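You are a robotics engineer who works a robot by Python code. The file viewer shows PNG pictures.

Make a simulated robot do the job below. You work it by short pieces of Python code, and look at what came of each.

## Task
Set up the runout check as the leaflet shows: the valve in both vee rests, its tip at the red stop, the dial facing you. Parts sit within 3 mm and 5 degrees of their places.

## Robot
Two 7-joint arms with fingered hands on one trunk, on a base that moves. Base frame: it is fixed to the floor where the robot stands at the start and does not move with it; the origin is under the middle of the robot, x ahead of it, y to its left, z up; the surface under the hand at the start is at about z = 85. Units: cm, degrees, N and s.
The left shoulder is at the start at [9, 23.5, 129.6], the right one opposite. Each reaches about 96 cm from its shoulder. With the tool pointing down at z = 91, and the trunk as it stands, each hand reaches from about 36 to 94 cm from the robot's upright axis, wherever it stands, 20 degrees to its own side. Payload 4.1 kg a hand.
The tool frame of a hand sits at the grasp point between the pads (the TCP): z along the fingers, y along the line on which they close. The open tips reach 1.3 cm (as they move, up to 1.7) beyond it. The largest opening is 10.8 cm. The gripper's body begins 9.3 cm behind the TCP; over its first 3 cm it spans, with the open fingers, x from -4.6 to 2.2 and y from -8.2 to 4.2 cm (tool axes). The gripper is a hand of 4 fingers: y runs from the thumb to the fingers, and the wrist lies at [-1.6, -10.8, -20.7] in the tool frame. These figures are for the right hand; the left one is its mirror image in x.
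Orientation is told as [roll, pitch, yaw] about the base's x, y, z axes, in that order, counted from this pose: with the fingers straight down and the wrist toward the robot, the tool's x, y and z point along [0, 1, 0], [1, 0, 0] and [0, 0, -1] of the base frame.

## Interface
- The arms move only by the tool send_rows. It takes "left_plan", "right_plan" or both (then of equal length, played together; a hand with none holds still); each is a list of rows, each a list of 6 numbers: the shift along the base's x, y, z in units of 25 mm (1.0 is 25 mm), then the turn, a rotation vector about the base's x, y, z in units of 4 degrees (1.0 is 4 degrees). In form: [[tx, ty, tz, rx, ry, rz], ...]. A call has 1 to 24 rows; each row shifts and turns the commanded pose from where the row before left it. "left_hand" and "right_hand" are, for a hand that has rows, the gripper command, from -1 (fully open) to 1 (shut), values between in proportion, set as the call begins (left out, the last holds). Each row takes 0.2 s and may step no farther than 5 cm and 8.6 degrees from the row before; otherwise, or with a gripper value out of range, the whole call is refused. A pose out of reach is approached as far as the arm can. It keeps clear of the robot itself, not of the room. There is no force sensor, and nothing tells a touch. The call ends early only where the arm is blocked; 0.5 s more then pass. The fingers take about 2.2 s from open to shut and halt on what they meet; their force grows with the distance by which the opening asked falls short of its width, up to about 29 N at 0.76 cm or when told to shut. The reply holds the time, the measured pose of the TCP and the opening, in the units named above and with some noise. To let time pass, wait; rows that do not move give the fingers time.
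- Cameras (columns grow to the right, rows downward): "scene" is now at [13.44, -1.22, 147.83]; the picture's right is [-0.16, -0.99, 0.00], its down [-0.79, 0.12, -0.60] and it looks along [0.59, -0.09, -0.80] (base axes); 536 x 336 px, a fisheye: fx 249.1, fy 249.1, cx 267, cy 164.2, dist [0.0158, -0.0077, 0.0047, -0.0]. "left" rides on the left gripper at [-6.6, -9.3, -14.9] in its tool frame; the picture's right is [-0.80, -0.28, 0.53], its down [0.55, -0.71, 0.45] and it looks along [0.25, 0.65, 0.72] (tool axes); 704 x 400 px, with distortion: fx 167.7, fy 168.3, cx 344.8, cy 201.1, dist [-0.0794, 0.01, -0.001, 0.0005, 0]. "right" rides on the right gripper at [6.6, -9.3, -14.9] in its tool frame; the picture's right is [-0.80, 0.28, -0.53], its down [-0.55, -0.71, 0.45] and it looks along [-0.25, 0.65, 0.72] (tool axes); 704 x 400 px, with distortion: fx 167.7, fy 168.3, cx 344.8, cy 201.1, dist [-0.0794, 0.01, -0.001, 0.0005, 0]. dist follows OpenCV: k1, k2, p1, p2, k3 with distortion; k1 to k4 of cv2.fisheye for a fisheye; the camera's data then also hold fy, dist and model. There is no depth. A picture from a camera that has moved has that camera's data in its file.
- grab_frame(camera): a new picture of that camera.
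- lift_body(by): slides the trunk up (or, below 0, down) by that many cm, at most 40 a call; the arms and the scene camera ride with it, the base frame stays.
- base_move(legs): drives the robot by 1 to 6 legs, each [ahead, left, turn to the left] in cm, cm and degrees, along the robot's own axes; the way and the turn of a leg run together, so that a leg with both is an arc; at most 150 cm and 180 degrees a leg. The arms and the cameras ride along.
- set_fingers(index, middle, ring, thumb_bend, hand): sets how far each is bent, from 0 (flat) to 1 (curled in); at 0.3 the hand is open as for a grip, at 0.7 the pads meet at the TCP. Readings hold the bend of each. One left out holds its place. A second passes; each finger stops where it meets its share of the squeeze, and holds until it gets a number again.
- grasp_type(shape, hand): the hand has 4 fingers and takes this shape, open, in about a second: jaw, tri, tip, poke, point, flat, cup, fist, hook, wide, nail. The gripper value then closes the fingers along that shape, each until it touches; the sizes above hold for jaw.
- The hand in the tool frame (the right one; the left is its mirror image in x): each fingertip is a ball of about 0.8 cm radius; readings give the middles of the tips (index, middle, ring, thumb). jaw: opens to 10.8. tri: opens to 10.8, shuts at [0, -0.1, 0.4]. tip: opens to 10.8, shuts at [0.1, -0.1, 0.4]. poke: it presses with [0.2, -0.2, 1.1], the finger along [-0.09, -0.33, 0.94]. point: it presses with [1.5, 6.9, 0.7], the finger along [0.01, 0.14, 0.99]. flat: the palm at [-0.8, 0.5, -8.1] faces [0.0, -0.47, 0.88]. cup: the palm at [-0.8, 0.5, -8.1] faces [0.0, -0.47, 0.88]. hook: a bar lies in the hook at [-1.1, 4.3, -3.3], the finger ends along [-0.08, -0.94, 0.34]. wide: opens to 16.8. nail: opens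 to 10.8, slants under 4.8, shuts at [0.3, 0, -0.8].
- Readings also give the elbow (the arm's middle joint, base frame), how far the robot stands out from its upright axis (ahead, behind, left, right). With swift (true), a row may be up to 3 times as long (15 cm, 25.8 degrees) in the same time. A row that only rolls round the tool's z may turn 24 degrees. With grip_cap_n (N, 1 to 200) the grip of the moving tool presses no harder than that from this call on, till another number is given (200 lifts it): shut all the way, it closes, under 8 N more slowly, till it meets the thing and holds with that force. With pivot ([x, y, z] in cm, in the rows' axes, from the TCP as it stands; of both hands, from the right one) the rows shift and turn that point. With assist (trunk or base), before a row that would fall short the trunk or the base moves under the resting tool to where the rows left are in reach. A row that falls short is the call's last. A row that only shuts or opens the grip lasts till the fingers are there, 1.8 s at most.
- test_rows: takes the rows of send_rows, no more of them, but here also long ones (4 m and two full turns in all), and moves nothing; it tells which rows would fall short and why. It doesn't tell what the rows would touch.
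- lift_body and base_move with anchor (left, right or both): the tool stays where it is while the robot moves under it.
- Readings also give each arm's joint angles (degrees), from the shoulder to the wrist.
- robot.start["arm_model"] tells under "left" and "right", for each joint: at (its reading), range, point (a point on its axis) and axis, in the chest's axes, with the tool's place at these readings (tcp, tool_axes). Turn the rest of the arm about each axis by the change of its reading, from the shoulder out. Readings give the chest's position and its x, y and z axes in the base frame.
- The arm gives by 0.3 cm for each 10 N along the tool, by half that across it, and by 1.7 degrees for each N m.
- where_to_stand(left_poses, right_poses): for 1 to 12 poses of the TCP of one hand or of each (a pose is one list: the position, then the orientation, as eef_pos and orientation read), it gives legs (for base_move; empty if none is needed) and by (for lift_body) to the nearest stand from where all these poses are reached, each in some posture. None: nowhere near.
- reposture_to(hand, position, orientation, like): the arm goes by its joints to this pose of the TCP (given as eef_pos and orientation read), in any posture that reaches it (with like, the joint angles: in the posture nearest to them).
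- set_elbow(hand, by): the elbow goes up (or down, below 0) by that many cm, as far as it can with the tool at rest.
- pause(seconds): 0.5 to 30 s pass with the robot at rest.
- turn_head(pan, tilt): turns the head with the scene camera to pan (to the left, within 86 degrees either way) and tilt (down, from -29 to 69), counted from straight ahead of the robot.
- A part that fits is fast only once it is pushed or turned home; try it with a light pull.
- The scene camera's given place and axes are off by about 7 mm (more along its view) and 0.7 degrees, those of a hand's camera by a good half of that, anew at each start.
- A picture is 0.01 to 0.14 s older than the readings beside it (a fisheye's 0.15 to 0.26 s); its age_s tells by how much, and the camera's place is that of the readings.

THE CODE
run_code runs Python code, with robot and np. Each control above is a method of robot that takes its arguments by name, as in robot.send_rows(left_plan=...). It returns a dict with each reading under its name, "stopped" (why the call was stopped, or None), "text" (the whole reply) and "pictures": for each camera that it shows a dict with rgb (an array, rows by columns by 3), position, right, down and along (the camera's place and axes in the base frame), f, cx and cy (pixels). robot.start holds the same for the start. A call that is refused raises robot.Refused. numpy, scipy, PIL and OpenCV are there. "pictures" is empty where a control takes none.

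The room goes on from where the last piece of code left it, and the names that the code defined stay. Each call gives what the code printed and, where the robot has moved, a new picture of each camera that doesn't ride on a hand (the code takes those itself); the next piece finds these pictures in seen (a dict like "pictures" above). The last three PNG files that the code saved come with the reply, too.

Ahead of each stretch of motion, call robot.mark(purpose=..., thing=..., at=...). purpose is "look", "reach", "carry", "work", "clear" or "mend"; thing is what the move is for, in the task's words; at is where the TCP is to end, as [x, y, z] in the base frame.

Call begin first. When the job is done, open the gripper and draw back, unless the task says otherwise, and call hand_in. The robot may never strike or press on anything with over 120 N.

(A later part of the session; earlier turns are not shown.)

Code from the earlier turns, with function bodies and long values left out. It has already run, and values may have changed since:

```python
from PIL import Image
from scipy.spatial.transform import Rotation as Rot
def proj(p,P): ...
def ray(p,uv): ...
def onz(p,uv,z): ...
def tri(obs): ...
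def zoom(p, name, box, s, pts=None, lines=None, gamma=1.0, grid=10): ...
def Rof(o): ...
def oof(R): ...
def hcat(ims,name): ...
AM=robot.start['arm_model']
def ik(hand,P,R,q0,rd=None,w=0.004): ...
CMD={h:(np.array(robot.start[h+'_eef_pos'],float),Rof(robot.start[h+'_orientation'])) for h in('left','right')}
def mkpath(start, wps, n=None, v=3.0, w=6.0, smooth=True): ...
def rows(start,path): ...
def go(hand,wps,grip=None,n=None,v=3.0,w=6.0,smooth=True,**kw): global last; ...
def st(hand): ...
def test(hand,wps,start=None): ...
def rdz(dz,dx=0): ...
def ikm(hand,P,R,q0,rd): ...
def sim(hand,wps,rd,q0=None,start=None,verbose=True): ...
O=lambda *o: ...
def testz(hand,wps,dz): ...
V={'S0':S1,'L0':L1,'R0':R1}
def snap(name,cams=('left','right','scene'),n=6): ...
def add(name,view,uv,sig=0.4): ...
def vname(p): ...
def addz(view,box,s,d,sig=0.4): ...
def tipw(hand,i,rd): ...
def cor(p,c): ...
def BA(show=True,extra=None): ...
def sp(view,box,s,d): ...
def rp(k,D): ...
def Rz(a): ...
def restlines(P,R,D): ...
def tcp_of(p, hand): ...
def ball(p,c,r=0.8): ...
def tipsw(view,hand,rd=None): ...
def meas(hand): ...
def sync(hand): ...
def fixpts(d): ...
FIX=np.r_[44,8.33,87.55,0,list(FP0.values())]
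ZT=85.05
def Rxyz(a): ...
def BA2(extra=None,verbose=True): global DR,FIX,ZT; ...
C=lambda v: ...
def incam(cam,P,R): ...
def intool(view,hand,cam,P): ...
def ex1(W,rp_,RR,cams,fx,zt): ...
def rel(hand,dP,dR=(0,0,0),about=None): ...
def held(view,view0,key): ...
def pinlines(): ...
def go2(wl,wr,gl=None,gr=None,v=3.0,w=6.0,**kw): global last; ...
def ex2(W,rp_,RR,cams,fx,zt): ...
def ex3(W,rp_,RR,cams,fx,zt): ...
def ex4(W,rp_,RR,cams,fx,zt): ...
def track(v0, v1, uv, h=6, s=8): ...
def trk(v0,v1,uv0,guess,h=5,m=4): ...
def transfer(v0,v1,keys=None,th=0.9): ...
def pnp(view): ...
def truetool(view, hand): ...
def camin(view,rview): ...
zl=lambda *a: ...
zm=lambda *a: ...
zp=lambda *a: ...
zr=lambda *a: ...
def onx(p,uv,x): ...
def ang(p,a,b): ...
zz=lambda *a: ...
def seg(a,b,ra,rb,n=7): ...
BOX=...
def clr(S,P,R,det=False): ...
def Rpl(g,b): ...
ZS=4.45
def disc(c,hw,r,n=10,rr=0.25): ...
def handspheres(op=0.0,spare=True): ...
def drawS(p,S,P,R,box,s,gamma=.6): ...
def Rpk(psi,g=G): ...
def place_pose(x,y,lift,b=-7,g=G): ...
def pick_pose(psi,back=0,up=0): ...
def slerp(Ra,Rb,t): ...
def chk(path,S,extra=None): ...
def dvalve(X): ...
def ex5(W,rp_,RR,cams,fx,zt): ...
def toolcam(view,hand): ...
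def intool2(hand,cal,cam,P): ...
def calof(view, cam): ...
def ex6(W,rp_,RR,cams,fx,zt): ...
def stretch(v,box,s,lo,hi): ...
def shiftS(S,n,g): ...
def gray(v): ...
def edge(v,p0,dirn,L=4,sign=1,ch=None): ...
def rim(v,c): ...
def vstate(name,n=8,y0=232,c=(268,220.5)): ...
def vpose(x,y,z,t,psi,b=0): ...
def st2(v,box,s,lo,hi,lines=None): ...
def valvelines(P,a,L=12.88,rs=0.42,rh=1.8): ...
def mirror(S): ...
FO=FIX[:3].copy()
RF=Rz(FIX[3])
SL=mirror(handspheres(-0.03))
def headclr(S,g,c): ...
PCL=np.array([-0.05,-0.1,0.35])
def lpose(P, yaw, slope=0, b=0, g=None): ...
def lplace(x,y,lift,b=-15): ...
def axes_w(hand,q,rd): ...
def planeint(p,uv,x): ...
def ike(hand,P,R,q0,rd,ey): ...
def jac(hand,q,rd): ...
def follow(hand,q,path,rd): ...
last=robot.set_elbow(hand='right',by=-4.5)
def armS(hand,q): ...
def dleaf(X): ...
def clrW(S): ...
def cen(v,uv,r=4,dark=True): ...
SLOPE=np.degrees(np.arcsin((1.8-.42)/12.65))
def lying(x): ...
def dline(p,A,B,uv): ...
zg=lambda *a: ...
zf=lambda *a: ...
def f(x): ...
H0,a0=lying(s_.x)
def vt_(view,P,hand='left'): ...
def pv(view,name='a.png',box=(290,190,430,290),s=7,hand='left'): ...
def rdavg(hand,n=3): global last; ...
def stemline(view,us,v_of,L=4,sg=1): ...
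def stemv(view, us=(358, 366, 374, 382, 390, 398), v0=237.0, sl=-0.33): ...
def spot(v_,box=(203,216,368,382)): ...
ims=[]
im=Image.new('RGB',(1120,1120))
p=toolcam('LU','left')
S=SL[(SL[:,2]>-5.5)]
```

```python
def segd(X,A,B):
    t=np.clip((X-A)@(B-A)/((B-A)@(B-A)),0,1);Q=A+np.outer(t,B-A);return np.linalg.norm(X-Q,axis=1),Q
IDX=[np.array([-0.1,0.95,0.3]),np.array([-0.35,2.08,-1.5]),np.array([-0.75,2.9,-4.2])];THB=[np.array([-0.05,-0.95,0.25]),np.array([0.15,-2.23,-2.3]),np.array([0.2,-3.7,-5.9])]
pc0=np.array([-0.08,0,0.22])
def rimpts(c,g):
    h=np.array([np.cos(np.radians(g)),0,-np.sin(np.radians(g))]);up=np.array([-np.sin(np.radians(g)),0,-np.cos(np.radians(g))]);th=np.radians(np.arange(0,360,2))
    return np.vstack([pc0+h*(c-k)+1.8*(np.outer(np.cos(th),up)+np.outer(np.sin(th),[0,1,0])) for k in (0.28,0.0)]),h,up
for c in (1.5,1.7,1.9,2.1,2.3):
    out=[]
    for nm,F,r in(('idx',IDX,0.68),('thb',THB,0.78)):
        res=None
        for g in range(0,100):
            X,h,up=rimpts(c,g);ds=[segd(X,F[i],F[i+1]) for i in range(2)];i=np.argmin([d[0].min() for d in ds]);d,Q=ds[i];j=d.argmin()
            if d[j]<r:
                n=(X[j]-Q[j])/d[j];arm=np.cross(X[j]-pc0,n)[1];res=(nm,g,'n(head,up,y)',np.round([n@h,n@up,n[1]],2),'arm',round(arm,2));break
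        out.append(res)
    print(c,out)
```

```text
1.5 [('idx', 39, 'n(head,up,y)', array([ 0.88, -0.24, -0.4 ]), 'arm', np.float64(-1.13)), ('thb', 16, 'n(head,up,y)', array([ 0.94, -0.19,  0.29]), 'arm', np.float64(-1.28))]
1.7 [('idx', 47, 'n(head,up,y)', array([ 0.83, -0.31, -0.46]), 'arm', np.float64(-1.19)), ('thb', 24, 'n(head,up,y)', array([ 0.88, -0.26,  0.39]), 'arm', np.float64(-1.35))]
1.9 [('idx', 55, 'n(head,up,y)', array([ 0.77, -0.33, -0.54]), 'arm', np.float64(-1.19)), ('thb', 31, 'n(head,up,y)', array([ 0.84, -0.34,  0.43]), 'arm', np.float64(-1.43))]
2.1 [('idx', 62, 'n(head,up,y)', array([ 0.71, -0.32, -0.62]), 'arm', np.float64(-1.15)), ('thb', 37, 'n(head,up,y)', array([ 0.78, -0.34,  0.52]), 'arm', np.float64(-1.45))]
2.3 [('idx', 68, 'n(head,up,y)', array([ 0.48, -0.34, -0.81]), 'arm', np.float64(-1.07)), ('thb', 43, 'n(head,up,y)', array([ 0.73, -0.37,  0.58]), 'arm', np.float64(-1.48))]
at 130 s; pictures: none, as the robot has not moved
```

```python
robot.mark(purpose='mend',thing='valve',at=[72.13,7.04,86.5])
go('left',[rel('left',[0,0,-1.12])],n=4)
snap('V',('left',),4)
go('left',[CMD['left']],grip=0.66,n=2)
snap('W',('left',),8)
i1=pv('LV',None,(320,195,420,255),9);i2=pv('LW',None,(320,195,420,255),9)
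im=Image.new('RGB',(900,1080));im.paste(i1,(0,0));im.paste(i2,(0,540));im.save('a.png')
print([ (v_,stemv(v_,v0=236),spot(v_,(200,215,364,380))) for v_ in ('LO','LQ','LV','LW')])
```

```text
left t 131.8 pos [72.09, 7.11, 86.56] [-19.7, 0.0, 65.8] cmd [72.13  7.04 86.5 ] [-20.    -0.28  65.8 ] open 0.67 tips [[-0.07, 0.87, 0.42], [0.86, -0.19, -6.24], [2.74, -0.47, -7.11], [-0.09, -0.9, 0.29]] q [40.8, 4.7, -57.2, 53.6, -3.9, -79.5, 132.9] elb [33.61, 21.15, 113.09] chest [0.45, -0.11, 141.23] [-0.38, -0.22, 0.2]
left t 133.5 pos [72.1, 7.14, 86.58] [-19.7, 0.0, 65.8] cmd [72.13  7.04 86.5 ] [-20.    -0.28  65.8 ] open 2.01 tips [[-0.07, 1.77, 0.41], [0.88, -0.47, -5.31], [2.75, -0.76, -5.92], [-0.07, -1.63, 0.37]] q [40.8, 4.7, -57.2, 53.6, -3.9, -79.5, 132.9] elb [33.61, 21.15, 113.09] chest [0.44, -0.1, 141.23] [-0.38, -0.22, 0.2]
tipdist 3.4002352859765455 mid [-0.07  0.07  0.39] [[345.65 235.75]]
tipdist 3.4002352859765455 mid [-0.07  0.07  0.39] [[345.65 235.75]]
[('LO', array([ -0.34, 235.94]), array([371.03, 206.64])), ('LQ', array([ -0.33, 235.57]), array([370.79, 206.52])), ('LV', array([ -0.31, 235.28]), array([370.76, 207.01])), ('LW', array([ -0.29, 233.57]), array([370.82, 207.17]))]
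at 134 s; pictures: scene, a.png
```

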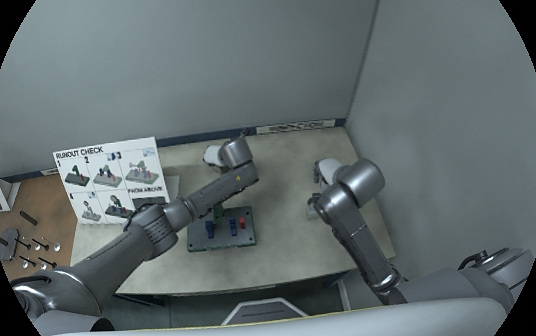

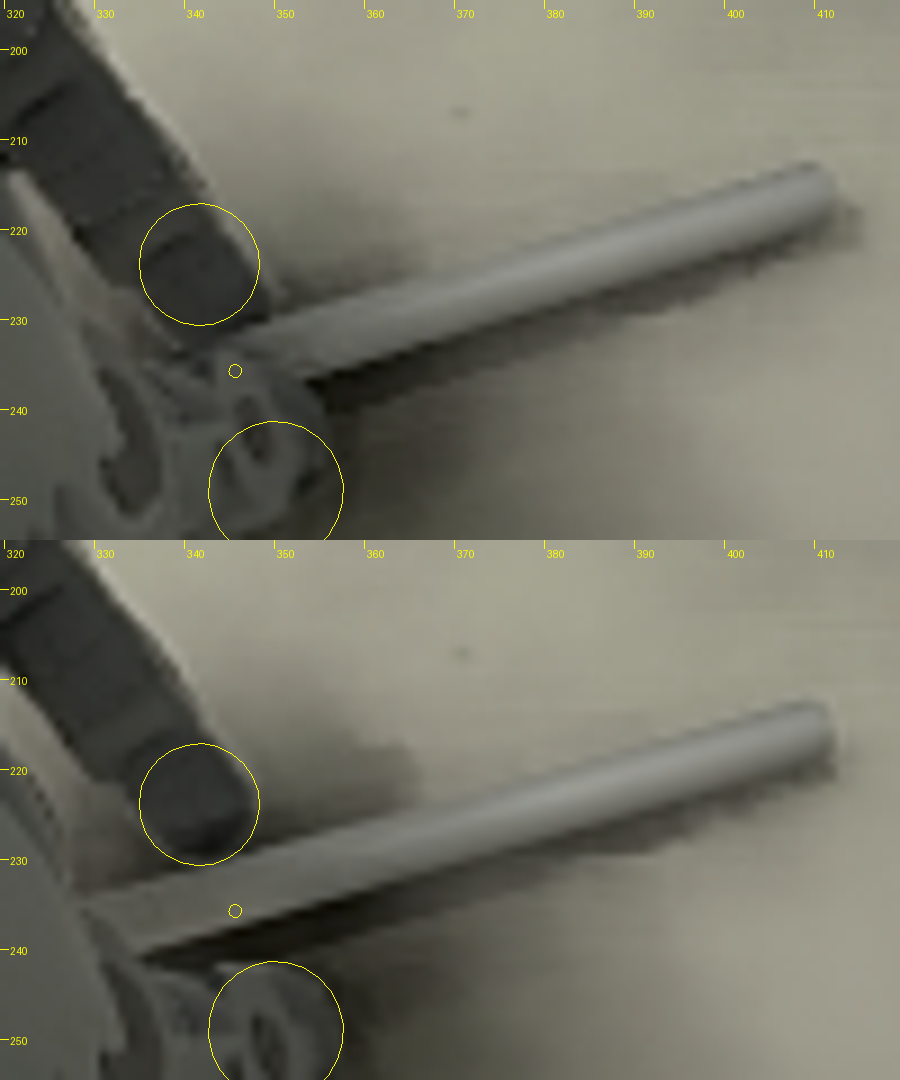

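```python
from scipy.optimize import least_squares
def endpx(view,uv,dirn):
    return edge(view,uv,dirn,L=3,sign=1)
def fitlying(view,k,endu,x0):
    p=C(view)
    def res(x):
        H,a=lying(x);q=proj(p,np.array([H+a*s for s in np.linspace(1.5,12.88,30)]))
        m=(q[:,0]>356)&(q[:,0]<400);r=[np.interp(u,q[:,0],q[:,1])-(k[1]+k[0]*(u-345.5)) for u in (358,378,398)]
        e=proj(p,valvelines(H,a)[4]);return r+[e[:,0].max()-endu]
    o=least_squares(res,x0);print(o.x,o.fun);return lying(o.x)
for v_ in ('LI','LO','LW'):
    k=stemv(v_,v0=237 if v_=='LI' else 235.5);e=endpx(v_,(411.5,k[1]+k[0]*66),(1,k[0]));print(v_,k,e)
    H1,a1=fitlying(v_,k,e[0]+0.3,[67.4,8.6,-22])
    Pt,Rt=truetool(v_,'left');pc=Pt+Rt@PCL;s=(pc-H1)@a1;print(' c',s,'off',(H1+a1*s-pc)@Rt)
zoom(C('LW'),'a.png',(290,190,430,290),7,lines=valvelines(H1,a1),gamma=0.8)
```

```text
LI [ -0.37 238.55] [413.37 213.6 ]
[ 67.43   8.18 -17.52] [-0.02  0.03 -0.02  0.  ]
 c 4.650997929040175 off [ 0.03 -0.12  0.07]
LO [ -0.34 235.94] [411.54 213.68]
[ 67.69   8.81 -24.41] [-0.02  0.03 -0.02  0.  ]
 c 4.967088568339213 off [-0.06  0.07 -0.13]
LW [ -0.29 233.57] [411.92 214.37]
[ 67.95   9.36 -27.28] [-0.01  0.03 -0.01  0.  ]
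 c 4.998009949755089 off [-0.11  0.31 -0.19]
at 134 s; pictures: a.png
```

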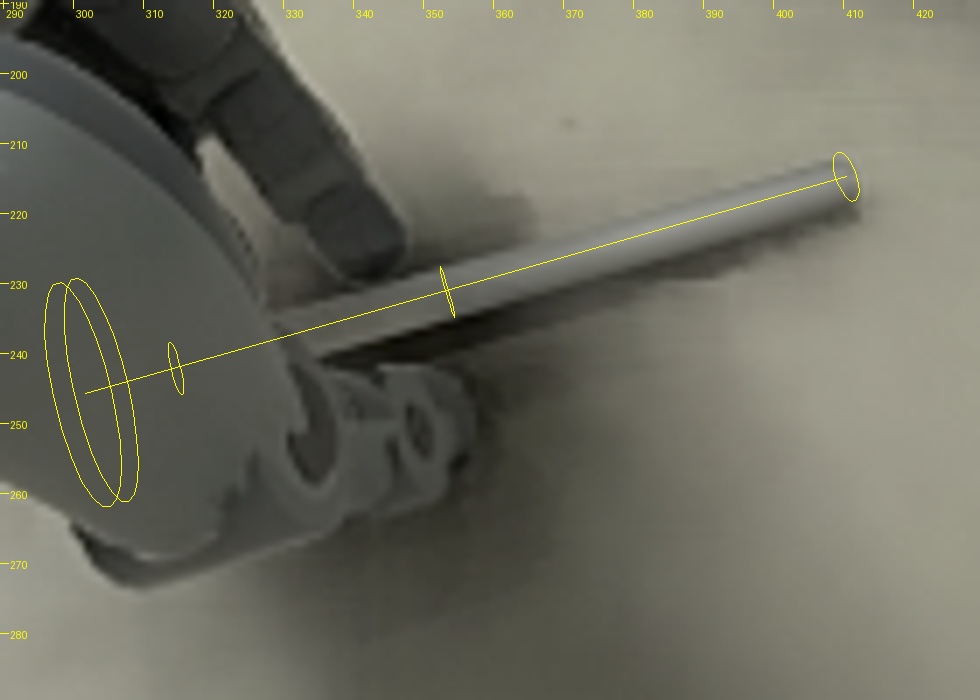

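```python
M=H1+a1*5.0
yv=-28.0;a1=Rz(yv)@np.array([np.cos(np.radians(SLOPE)),0,-np.sin(np.radians(SLOPE))]);H1=M-a1*5.0
PCN=np.array([-0.11,-0.05,0.21])   # where the stem axis sits in the tool frame (held well at 13 N)
CN=1.9;GN=27
Rn=lpose([0,0,0],yv+90,SLOPE,0,GN)[1];Pn=H1+a1*CN-Rn@PCN
Pt,Rt=truetool('LW','left');P,R=CMD['left']
tgt=(P+(Pn-Pt),Rn@Rt.T@R);print(tgt[0],oof(tgt[1]),Pn-Pt)
robot.mark(purpose='reach',thing='valve',at=list(np.round(tgt[0],1)))
go('left',[tgt],n=4)
snap('X',('left','right'),8)
k=stemv('LX',us=(358,366,374,382,390,398,406,414),v0=235.5);print(k)
Pt,Rt=truetool('LX','left');pc=Pt+Rt@PCN;s=(pc-H1)@a1;print(' c',s,'off',(H1+a1*s-pc)@Rt)
p=C('LX');tp=np.array(last['left_fingertips'])@Rt.T+Pt
zoom(p,'a.png',(300,180,460,280),6,lines=valvelines(H1,a1)+[ball(p,tp[0]),ball(p,tp[3]),ball(p,pc,0.08)],gamma=0.8)
```

```text
[69.55  8.72 86.9 ] [-21.16  -0.35  62.05] [-2.58  1.68  0.4 ]
left t 135.1 pos [69.48, 8.97, 86.83] [-20.9, -0.7, 61.8] cmd [69.55  8.72 86.9 ] [-21.16  -0.35  62.05] open 2.02 tips [[-0.07, 1.77, 0.41], [0.89, -0.41, -5.05], [2.75, -0.76, -5.92], [-0.07, -1.63, 0.37]] q [35.6, 10.8, -58.4, 66.3, -6.5, -81.2, 131.3] elb [31.45, 26.01, 111.04] chest [0.43, -0.09, 141.19] [-0.38, -0.22, 0.2]
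[ -0.34 236.56]
 c 1.826392617041516 off [ 0.02 -0.05  0.04]
at 135 s; pictures: scene, a.png
```

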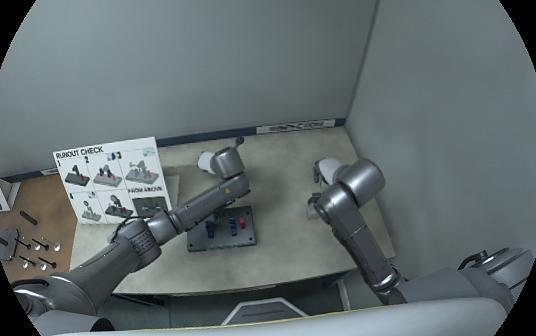

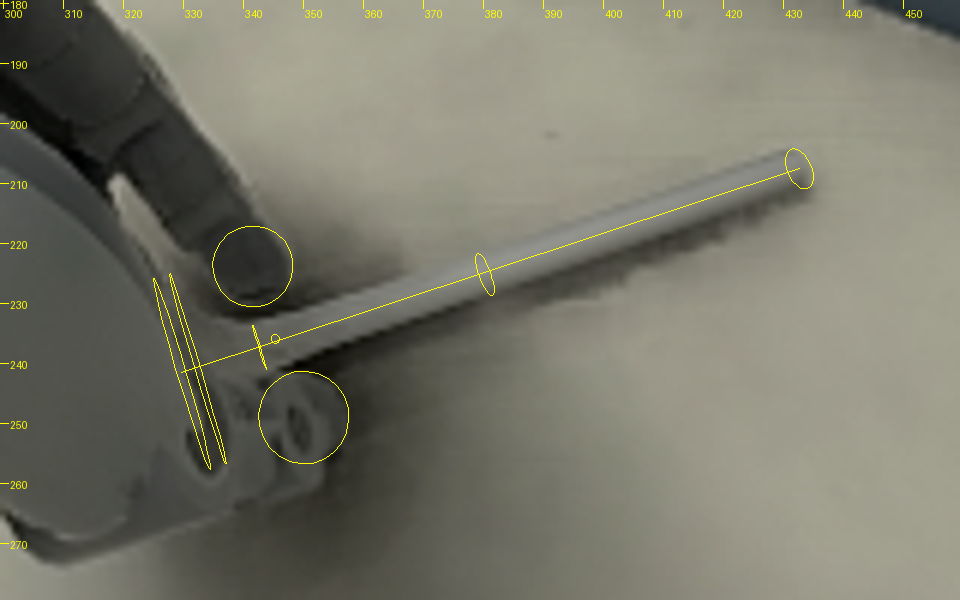

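```python
go('left',[rel('left',[0,0,-0.07])],grip=0.85,n=3,grip_cap_n=7)
snap('Y',('left',),8)
US=(358,366,374,382,390,398,406,414)
print(stemv('LY',us=US,v0=235.5),spot('LX',(196,208,385,398)),spot('LY',(196,208,385,398)))
pv('LY','a.png',(315,195,445,260),8)
g=gray('LY')
for u in (354,358,362,420):
    v=int(235.5-0.33*(u-345));print(u,v-7,np.round(g[v-7:v+9,u]).astype(int))
```

```text
left t 137.2 pos [69.59, 8.87, 86.83] [-20.8, -0.6, 61.8] cmd [69.55  8.72 86.83] [-21.16  -0.35  62.05] open 1.02 tips [[-0.07, 1.03, 0.45], [0.91, -0.47, -5.63], [2.74, -0.73, -6.54], [0.01, -1.23, 0.26]] q [35.6, 10.7, -58.4, 66.1, -6.5, -81.1, 131.4] elb [31.43, 26.08, 111.37] chest [0.41, -0.08, 141.19] [-0.38, -0.22, 0.2]
[ -0.34 235.78] [391.27 202.05] [390.97 201.43]
tipdist 2.2693831761075516 mid [-0.03 -0.1   0.35] [[345.64 237.1 ]]
354 225 [58 51 43 35 57 85 82 86 84 70 63 65 33  6  8 26]
358 224 [69 65 63 60 81 93 94 97 86 79 76 67  9 15 24 19]
362 222 [82 75 73 69 64 91 94 95 93 85 81 74 56 16 22 26]
420 203 [125 120 119 118 112 101 115 115 110  99  83  65  45  53  58  66]
at 137 s; pictures: scene, a.png
```

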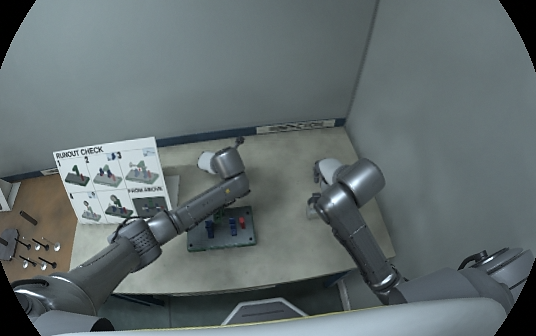

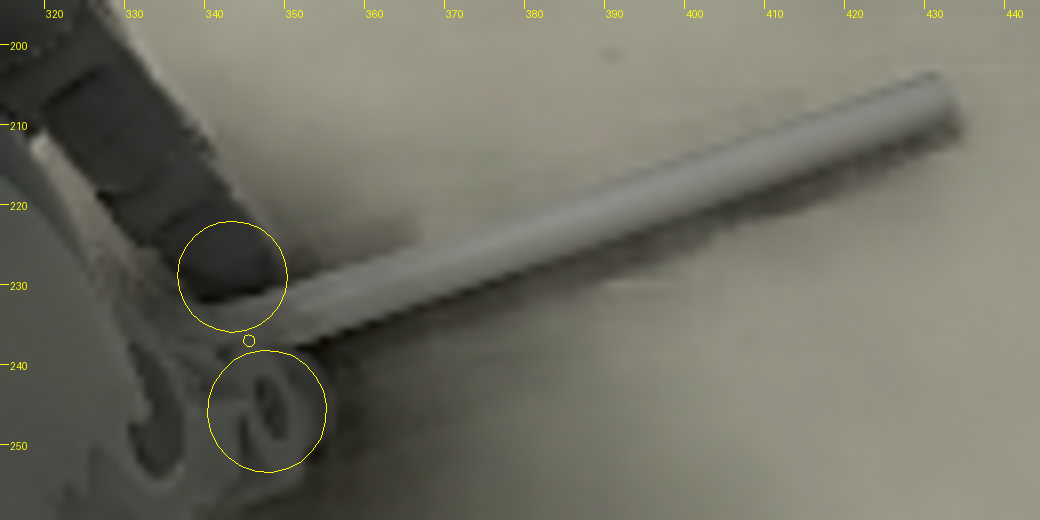

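```python
go('left',[CMD['left']],grip=1.0,n=3,grip_cap_n=7)
snap('Z',('left',),8)
print(stemv('LZ',us=US,v0=235.5),spot('LZ',(196,208,385,398)))
i1=pv('LZ',None,(315,195,445,260),8)
i2=hcat([zoom(C(v_),None,(322,218,362,262),8,gamma=0.6) for v_ in('LQ','LY','LZ')]) if False else None
im=Image.new('RGB',(1040,520+352));im.paste(i1,(0,0))
for i,v_ in enumerate(('LQ','LY','LZ')): im.paste(st2(v_,(322,218,362,262),8,20,110),(i*330,520))
im.save('a.png')
```

```text
left t 138.0 pos [69.47, 8.97, 86.94] [-20.8, -0.6, 61.8] cmd [69.55  8.72 86.83] [-21.16  -0.35  62.05] open 0.69 tips [[-0.19, 0.89, 0.44], [0.82, -0.25, -6.28], [2.69, -0.51, -6.97], [-0.05, -1.19, 0.37]] q [35.6, 10.7, -58.3, 66.2, -6.5, -81.2, 131.3] elb [31.43, 26.08, 111.37] chest [0.4, 0.01, 141.08] [-0.38, -0.22, 0.2]
[ -0.33 236.37] [391.42 201.79]
tipdist 2.085881108788322 mid [-0.12 -0.15  0.41] [[346.64 237.2 ]]
at 138 s; pictures: scene, a.png
```

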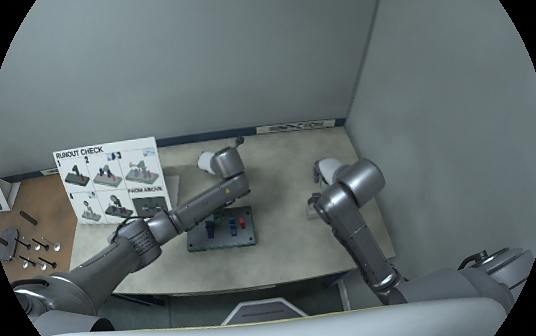

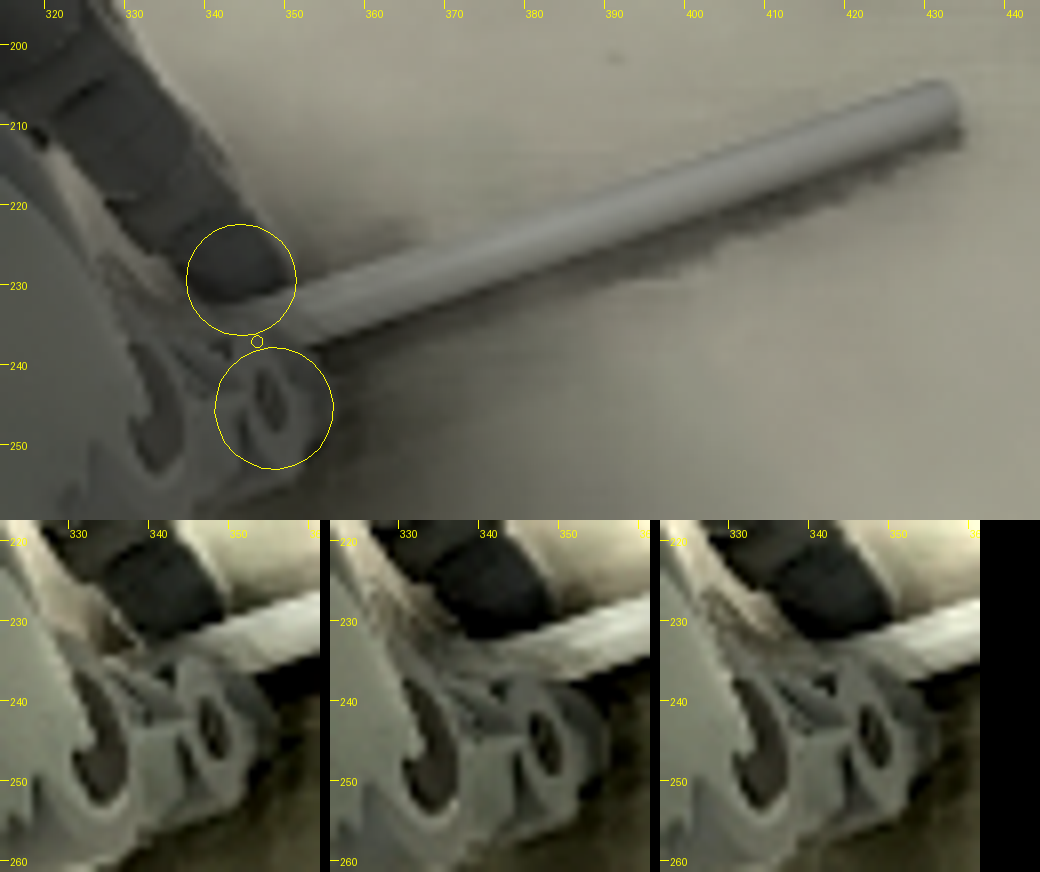

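```python
robot.mark(purpose='carry',thing='valve',at=[69.55,8.72,87.6])
go('left',[rel('left',[0,0,0.8])],n=3,grip=1.0,grip_cap_n=10)
snap('1',('left','right'),8)
print(spot('L1',(198,212,385,398)))
i1=pv('L1',None,(315,195,445,260),8)
im=Image.new('RGB',(1040,520+352));im.paste(i1,(0,0))
for i,v_ in enumerate(('LQ','LZ','L1')): im.paste(st2(v_,(322,218,362,262),8,20,110),(i*330,520))
im.save('a.png')
```

```text
left t 139.1 pos [69.45, 8.86, 87.71] [-20.8, -0.6, 61.8] cmd [69.55  8.72 87.63] [-21.16  -0.35  62.05] open 0.69 tips [[-0.13, 0.74, 0.43], [0.82, -0.25, -6.28], [2.69, -0.51, -6.97], [-0.13, -1.03, 0.32]] q [35.5, 11.1, -57.8, 68.0, -6.5, -82.5, 130.6] elb [31.3, 25.99, 111.23] chest [0.44, 0.01, 141.08] [-0.38, -0.22, 0.2]
[391.43 205.38]
tipdist 1.7734147850968198 mid [-0.13 -0.15  0.38] [[346.56 237.04]]
at 139 s; pictures: scene, a.png
```

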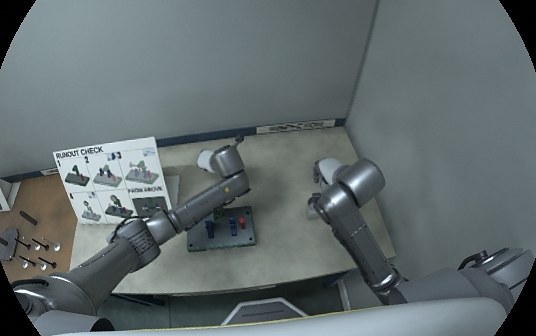

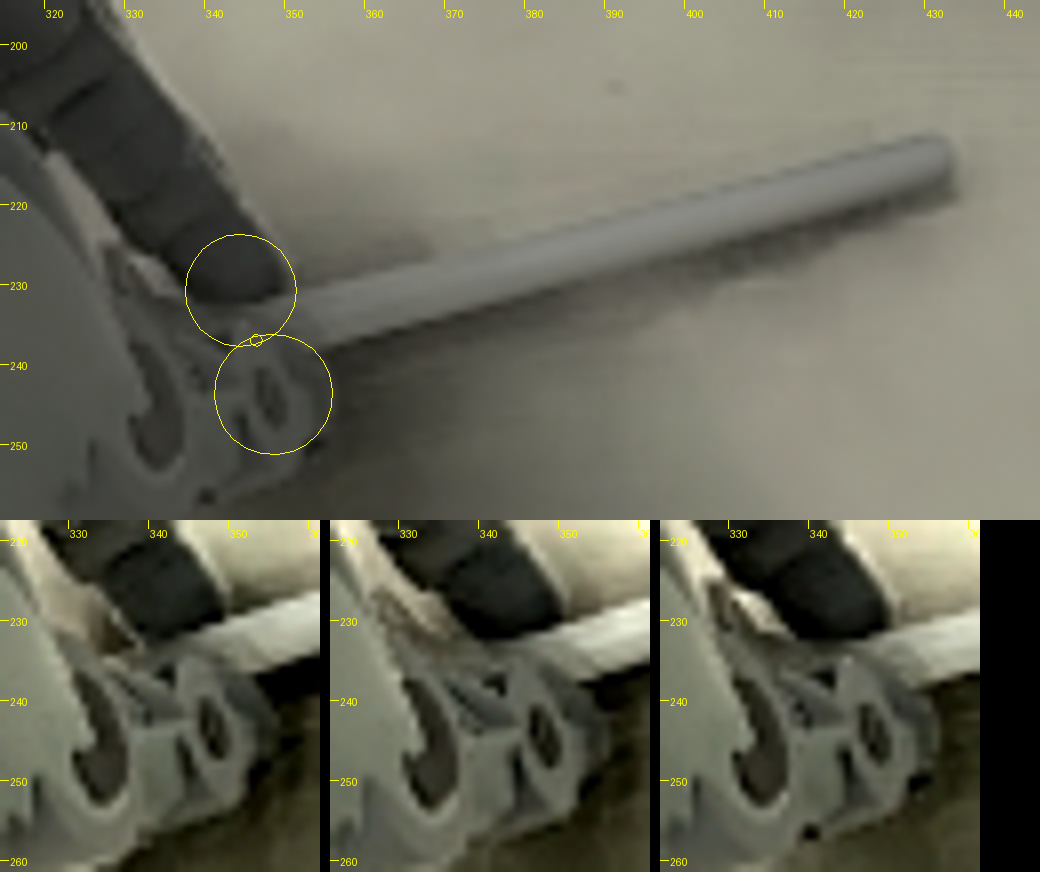

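```python
go('left',[rel('left',[0.15,-0.08,1.5])],n=4)
snap('2',('left','right'),8)
i1=pv('L2',None,(315,195,445,260),8)
im=Image.new('RGB',(1040,520+352));im.paste(i1,(0,0))
for i,v_ in enumerate(('LZ','L1','L2')): im.paste(st2(v_,(322,218,362,262),8,20,110),(i*330,520))
im.save('a.png')
hc=[zoom(C(v_),None,(220,85,320,135),9,gamma=0.7) for v_ in ('R1','R2')]
im=Image.new('RGB',(900,900));im.paste(hc[0],(0,0));im.paste(hc[1],(0,450));im.save('b.png')
```

```text
left t 140.4 pos [69.66, 8.77, 89.37] [-21.0, -0.6, 61.9] cmd [69.7   8.64 89.13] [-21.16  -0.35  62.05] open 0.69 tips [[-0.12, 0.8, 0.42], [0.82, -0.25, -6.28], [2.65, -0.54, -7.06], [-0.13, -1.03, 0.32]] q [35.9, 11.3, -56.9, 69.9, -6.3, -84.4, 129.3] elb [31.89, 26.08, 111.11] chest [0.44, 0.01, 141.08] [-0.38, -0.22, 0.2]
tipdist 1.8327574853209576 mid [-0.12 -0.11  0.37] [[346.42 236.83]]
at 140 s; pictures: scene, a.png, b.png
```

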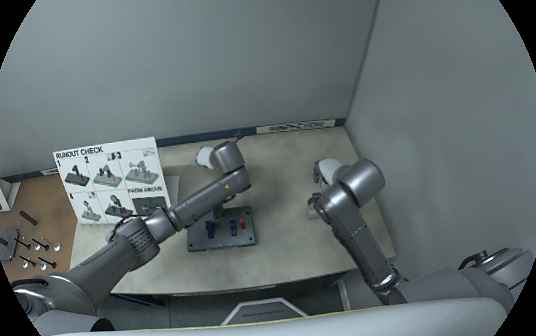

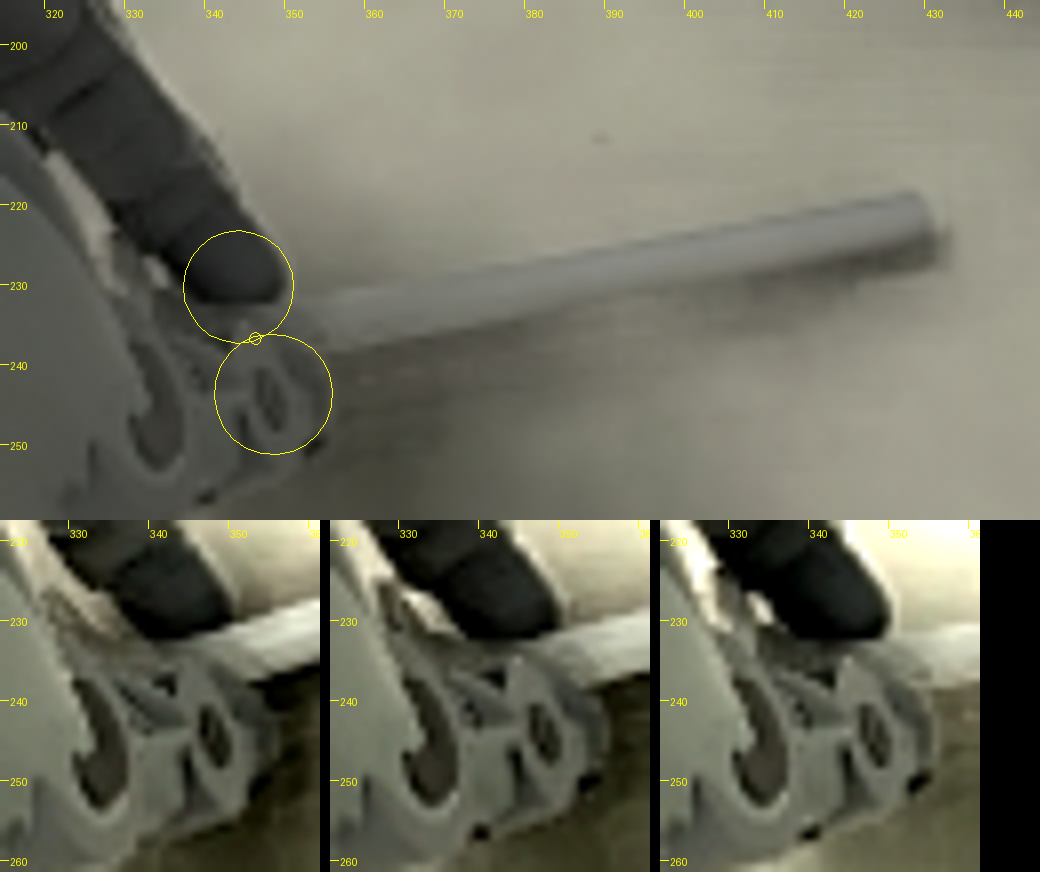

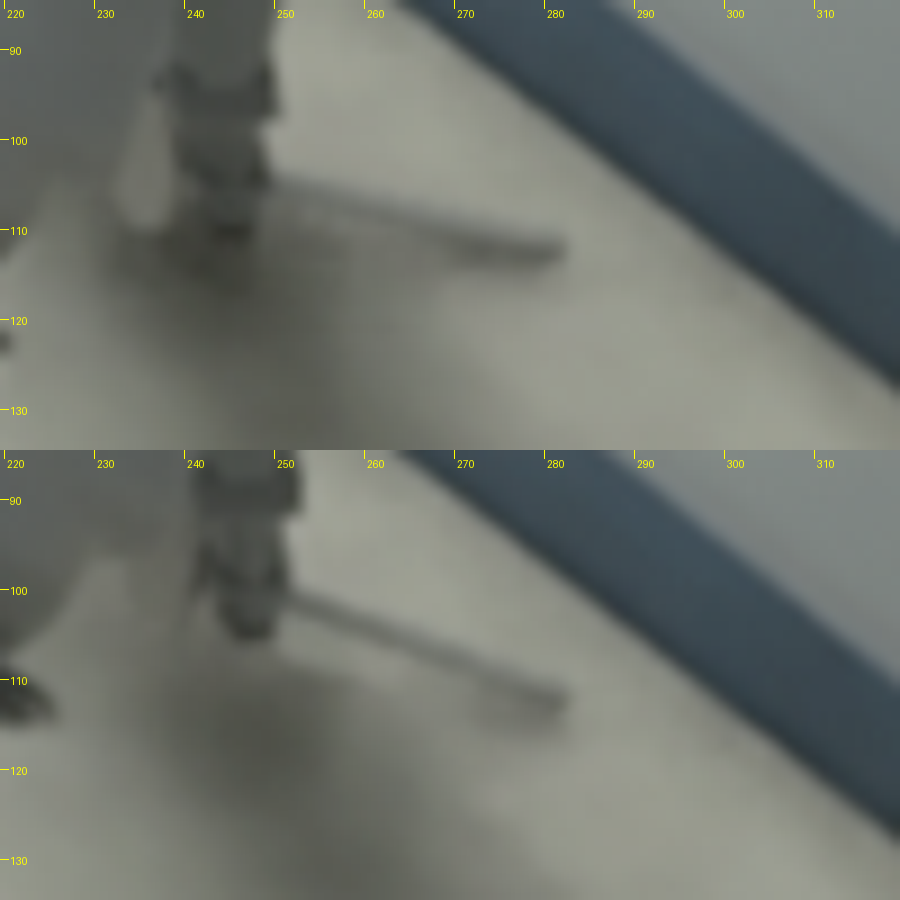

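```python
go('left',[rel('left',[0,0,2.0])],n=4)
snap('3',('left','right'),8)
i1=pv('L3',None,(315,195,445,260),8)
im=Image.new('RGB',(1040,520+352));im.paste(i1,(0,0))
for i,v_ in enumerate(('L1','L2','L3')): im.paste(st2(v_,(322,218,362,262),8,20,110),(i*330,520))
im.save('a.png')
hc=[zoom(C(v_),None,(220,80,320,130),9,gamma=0.7) for v_ in ('R2','R3')]
im=Image.new('RGB',(900,900));im.paste(hc[0],(0,0));im.paste(hc[1],(0,450));im.save('b.png')
```

```text
left t 141.7 pos [69.66, 8.7, 91.26] [-21.0, -0.6, 61.9] cmd [69.7   8.64 91.13] [-21.16  -0.35  62.05] open 0.61 tips [[-0.12, 0.8, 0.42], [0.82, -0.25, -6.28], [2.65, -0.54, -7.06], [-0.13, -1.03, 0.32]] q [36.1, 11.9, -55.5, 73.2, -6.0, -87.1, 127.6] elb [31.99, 26.62, 111.56] chest [0.44, 0.02, 141.08] [-0.38, -0.22, 0.2]
tipdist 1.8327574853209576 mid [-0.12 -0.11  0.37] [[346.42 236.83]]
at 142 s; pictures: scene, a.png, b.png
```

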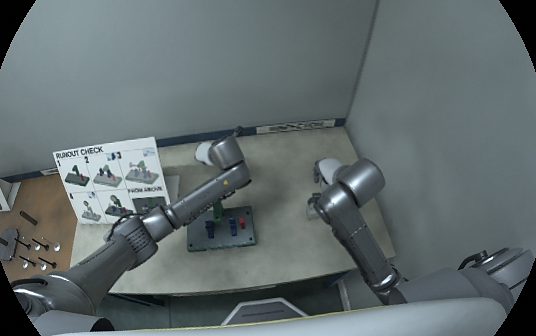

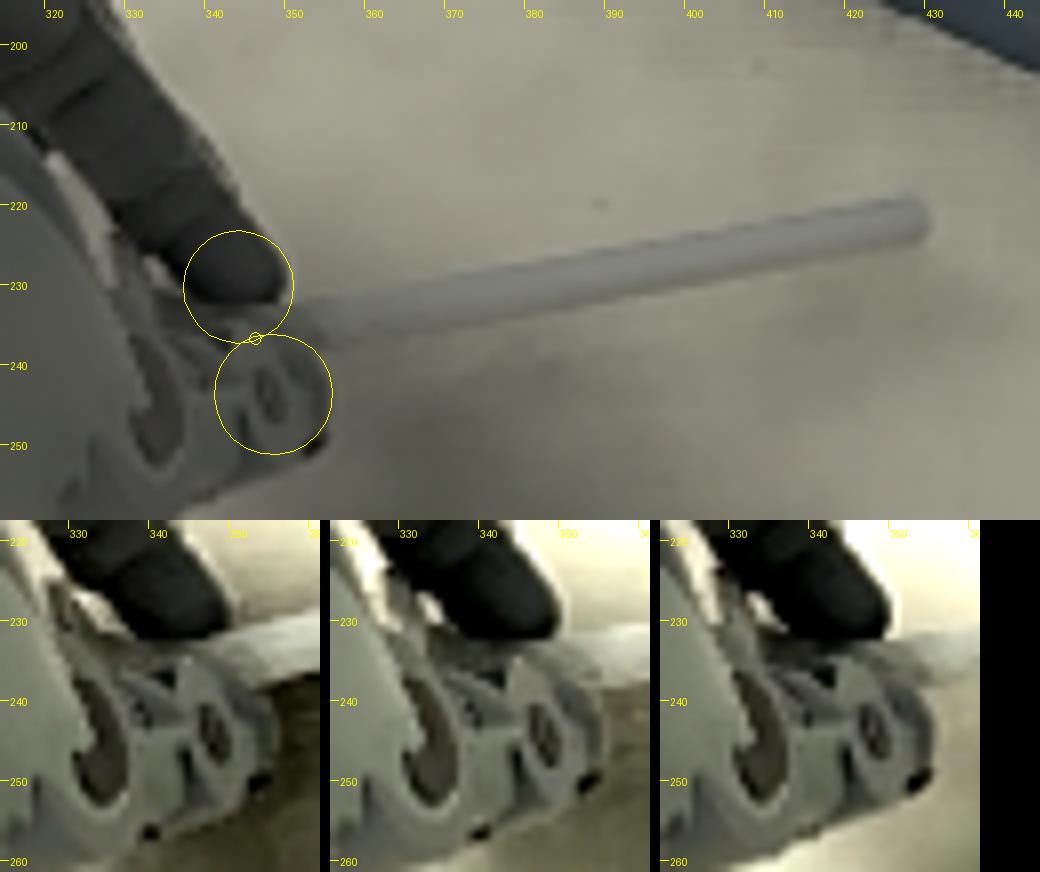

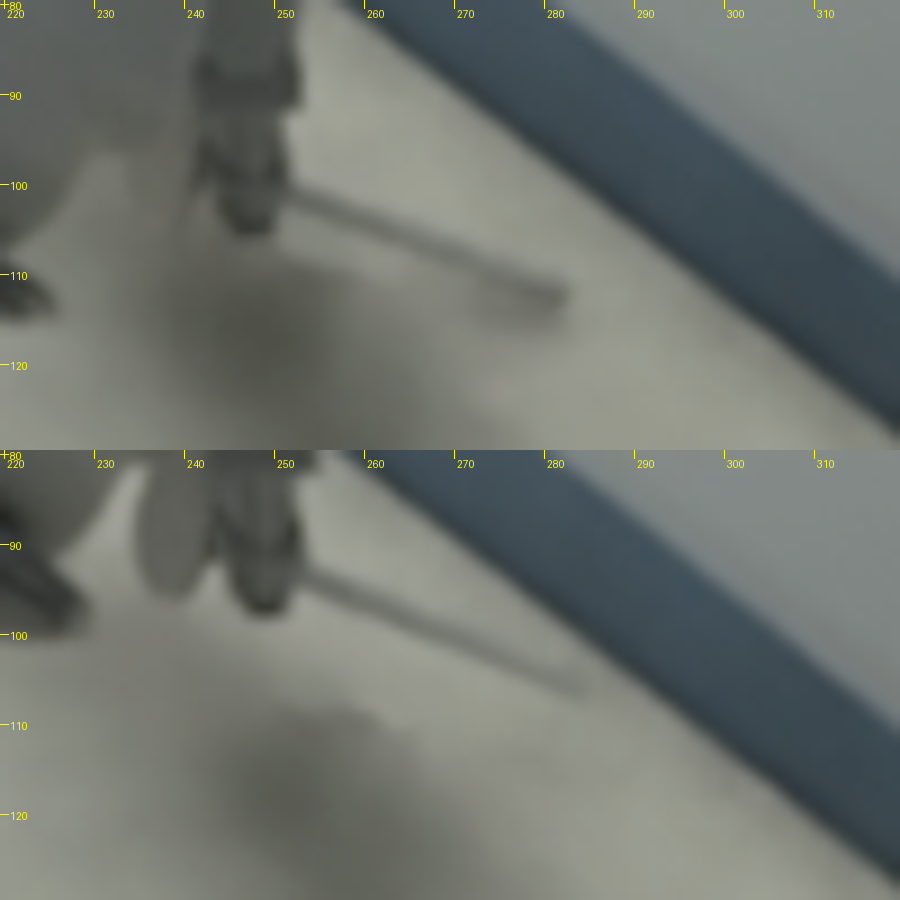

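```python
def midline(view,us,v_of,half=6):
    g=gray(view);out=[]
    for u in us:
        v=v_of(u);a=edge(view,(u,v-3.5),(0,1),L=2.5,sign=-1);b=edge(view,(u,v+3.5),(0,1),L=2.5,sign=1);out.append((u,a[1],b[1],(a[1]+b[1])/2))
    return np.array(out)
m3=midline('L3',range(372,426,6),lambda u:235.8-(u-345.5)*0.165);print(m3)
k3=np.polyfit(m3[:,0]-345.5,m3[:,3],1);print(k3)
e=edge('L3',(430.5,221.8),(1,k3[0]),L=3,sign=1);print(e)
tipuv=np.array([e[0]-1.9,k3[1]+k3[0]*(e[0]-1.9-345.5)])
Pt,Rt=truetool('L2','left');T=onz(C('L2'),(428.9,221.9),ZT+0.41);t=(T-Pt)@Rt;print('L2 tip in tool',t,t-PCN,np.linalg.norm(t-PCN))
Pt,Rt=truetool('L3','left')
T=tri([C('L3'),C('R3')],[tipuv,(284.3,106.2)]) if 0 else None
pl=C('L3');pr=C('R3');dl=ray(pl,tipuv);dr=ray(pr,(284.3,106.2))
A=np.c_[dl,-dr];s=np.linalg.lstsq(A,pr['position']-pl['position'],rcond=None)[0];Tl=pl['position']+dl*s[0];Tr=pr['position']+dr*s[1];print(Tl,Tr,(Tl-Pt)@Rt)
for Ln in (10.8,11.0,11.2):
    p=toolcam('L3','left');d=ray(p,tipuv);d/=np.linalg.norm(d);o=p['position']-PCN;b=o@d;s=-b+np.sqrt(b*b-(o@o-Ln**2));t=o+d*s;print(Ln,t,np.degrees(np.arctan2(t[2],-t[0])),np.degrees(np.arcsin(t[1]/Ln)))
```

```text
[[372.   228.51 235.62 232.07]
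 [378.   227.51 234.54 231.02]
 [384.   226.53 233.54 230.03]
 [390.   225.49 232.48 228.98]
 [396.   224.48 231.43 227.95]
 [402.   223.45 230.42 226.94]
 [408.   222.44 229.23 225.84]
 [414.   221.4  228.11 224.75]
 [420.   220.32 226.87 223.6 ]]
[ -0.18 236.77]
[430.86 221.74]
L2 tip in tool [-8.73 -0.63  7.19] [-8.62 -0.58  6.98] 11.11070458920363
[78.98  3.1  87.37] [79.01  3.04 87.38] [-8.75 -0.54  7.49]
10.8 [-8.57 -0.79  6.52] 37.266635154904726 -4.188668147304179
11.0 [-8.6  -0.67  6.83] 38.45066722085417 -3.4780480935433444
11.2 [-8.62 -0.55  7.12] 39.557238559412745 -2.8115963111223685
at 142 s; pictures: none, as the robot has not moved
```

```python
PCN=np.array([-0.11,-0.13,0.22]);TT=np.array([-8.73,-0.58,7.3])
def setvalve(PC,T):
    global AT,EV,HT
    AT=(T-PC)/np.linalg.norm(T-PC);eh=-AT;ef=np.array([0,1.,0]);ef-=eh*(ef@eh);ef/=np.linalg.norm(ef);EV=np.c_[ef,eh,np.cross(ef,eh)];HT=T-AT*12.88
setvalve(PCN,TT)
def vpose(P,yaw,slope=0,b=0):
    R=Rz(yaw)@Rot.from_euler('x',slope,degrees=True).as_matrix()@Rot.from_euler('y',-b,degrees=True).as_matrix()@EV.T
    return (np.array(P,float)-R@PCN,R)
def vplace(x,y,lift,b=-12,slope=0): return vpose(FO+RF@[x,y,ZS+lift],FIX[3],slope,b)
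print(oof(vpose([0,0,0],60,19)[1]),oof(CMD['left'][1]),oof(vplace(0,5.6,0)[1]),oof(lplace(0,1.7,0)[1]),vplace(0,5.6,0)[0])
def valveS():
    s=[np.r_[HT+AT*k,0.42] for k in np.arange(1,12.5,0.4)];u=EV[:,0];w=EV[:,2]
    s+=[np.r_[HT+AT*0.15+1.65*(np.cos(t)*u+np.sin(t)*w),0.16] for t in np.linspace(0,6.28,24)]
    return np.array(s)
wc=[vpose([64.5,9.8,96.3],49,10,0),vpose([55,11.8,99.3],24,2,-5),vpose([45.5,13.5,99.4],6,0,-10),vplace(-3.3,5.7,4.9),vplace(-3.3,5.7,1.65)]
path=mkpath(CMD['left'],wc,None,2.4,5)
rd=rdz(0);fo=follow('left',last['left_joint angles'],path,rd)
for (P,R),(q,el) in zip(path,fo):
    Pf=RF.T@(P-FO);Rf=RF.T@R;X=SL[:,:3]@R.T+P
    d=np.maximum(np.array([49.7,24,85])-X,X-np.array([68.5,45,112.5]));lf=(np.linalg.norm(np.maximum(d,0),axis=1)-SL[:,3]).min()
    print(np.round(P,1),np.round(oof(R)),np.round(q),np.round(el),clr(valveS(),Pf,Rf,True),clr(SL,Pf,Rf,True),round(lf,1))
P,R=vplace(0,5.6,0);print(clr(SL,RF.T@(P-FO),RF.T@R,True))
print(AM['left']['range'])
```

```text
[-20.41  -0.75  62.18] [-21.16  -0.35  62.05] [-38.91  11.99   2.9 ] [-26.    15.     0.53] [44.1  14.04 92.18]
[69.   8.8 92.1] [-22.  -0.  60.] [ 34.  14. -55.  78.  -7. -88. 127.] [ 32.  28. 111.] {} {} 9.1
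[68.   9.1 93.2] [-24.  -0.  59.] [ 33.  16. -55.  83.  -7. -88. 126.] [ 31.  30. 110.] {} {} 8.5
[66.9  9.4 94.4] [-26.  -0.  56.] [ 31.  18. -55.  89.  -8. -88. 125.] [ 30.  31. 110.] {} {} 7.8
[65.7  9.7 95.6] [-27.  -0.  54.] [ 29.  21. -55.  94.  -9. -87. 124.] [ 29.  33. 110.] {} {} 7.1
[64.3 10.1 96.5] [-30.  -0.  51.] [ 27.  23. -56.  99. -10. -85. 124.] [ 27.  35. 110.] {} {} 6.2
[62.8 10.4 97.3] [-31.   1.  47.] [ 25.  27. -55. 104.  -9. -83. 122.] [ 26.  37. 110.] {} {} 5.2
[61.2 10.8 98. ] [-32.   2.  42.] [ 23.  30. -55. 109.  -7. -80. 120.] [ 25.  39. 110.] {} {} 4.2
[59.6 11.1 98.6] [-33.   3.  38.] [ 22.  33. -55. 113.  -5. -76. 118.] [ 24.  42. 111.] {} {} 3.2
[57.8 11.5 99.1] [-35.   4.  33.] [ 20.  37. -55. 117.  -3. -72. 116.] [ 22.  44. 111.] {} {} 2.1
[55.9 11.9 99.4] [-36.   5.  28.] [ 18.  41. -55. 120.  -2. -66. 115.] [ 21.  46. 112.] {} {} 0.9
[53.8 12.3 99.4] [-37.   6.  24.] [ 16.  45. -55. 123.   1. -62. 113.] [ 19.  48. 114.] {} {} 0.0
[51.4 12.8 99.4] [-38.   7.  19.] [ 15.  48. -55. 126.   3. -58. 111.] [ 18.  50. 115.] {} {} -0.3
[49.1 13.2 99.5] [-38.   8.  15.] [ 13.  52. -56. 128.   6. -54. 109.] [ 17.  52. 117.] {} {} -0.5
[46.8 13.6 99.5] [-39.   9.  11.] [ 12.  56. -57. 130.   8. -50. 106.] [ 16.  53. 118.] {} {} 0.3
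[44.7 13.8 99.4] [-39.  10.   7.] [ 11.  58. -58. 132.  10. -47. 105.] [ 16.  55. 119.] {} {} 1.5
[42.5 14.  98.6] [-39.  11.   6.] [  9.  59. -59. 133.   9. -45. 104.] [ 14.  55. 120.] {} {} 3.3
[41.  14.1 97.6] [-39.  12.   4.] [  8.  60. -60. 132.   9. -43. 102.] [ 14.  55. 120.] {} {} 4.3
[40.8 14.1 96.5] [-39.  12.   3.] [  8.  60. -61. 131.   9. -41. 101.] [ 14.  55. 120.] {} {} 4.4
[40.8 14.1 95.1] [-39.  12.   3.] [  7.  59. -61. 129.   8. -40. 101.] [ 13.  55. 119.] {} {} 4.4
[40.8 14.1 93.8] [-39.  12.   3.] [  7.  58. -61. 127.   7. -39. 100.] [ 13.  54. 118.] {} {} 4.4
{'twL': 0.58}
[[-66.0, 170.0], [-23.0, 147.0], [-147.0, 147.0], [2.0, 144.0], [-164.0, 164.0], [-115.0, 115.0], [-172.0, 172.0]]
at 142 s; pictures: none, as the robot has not moved
```

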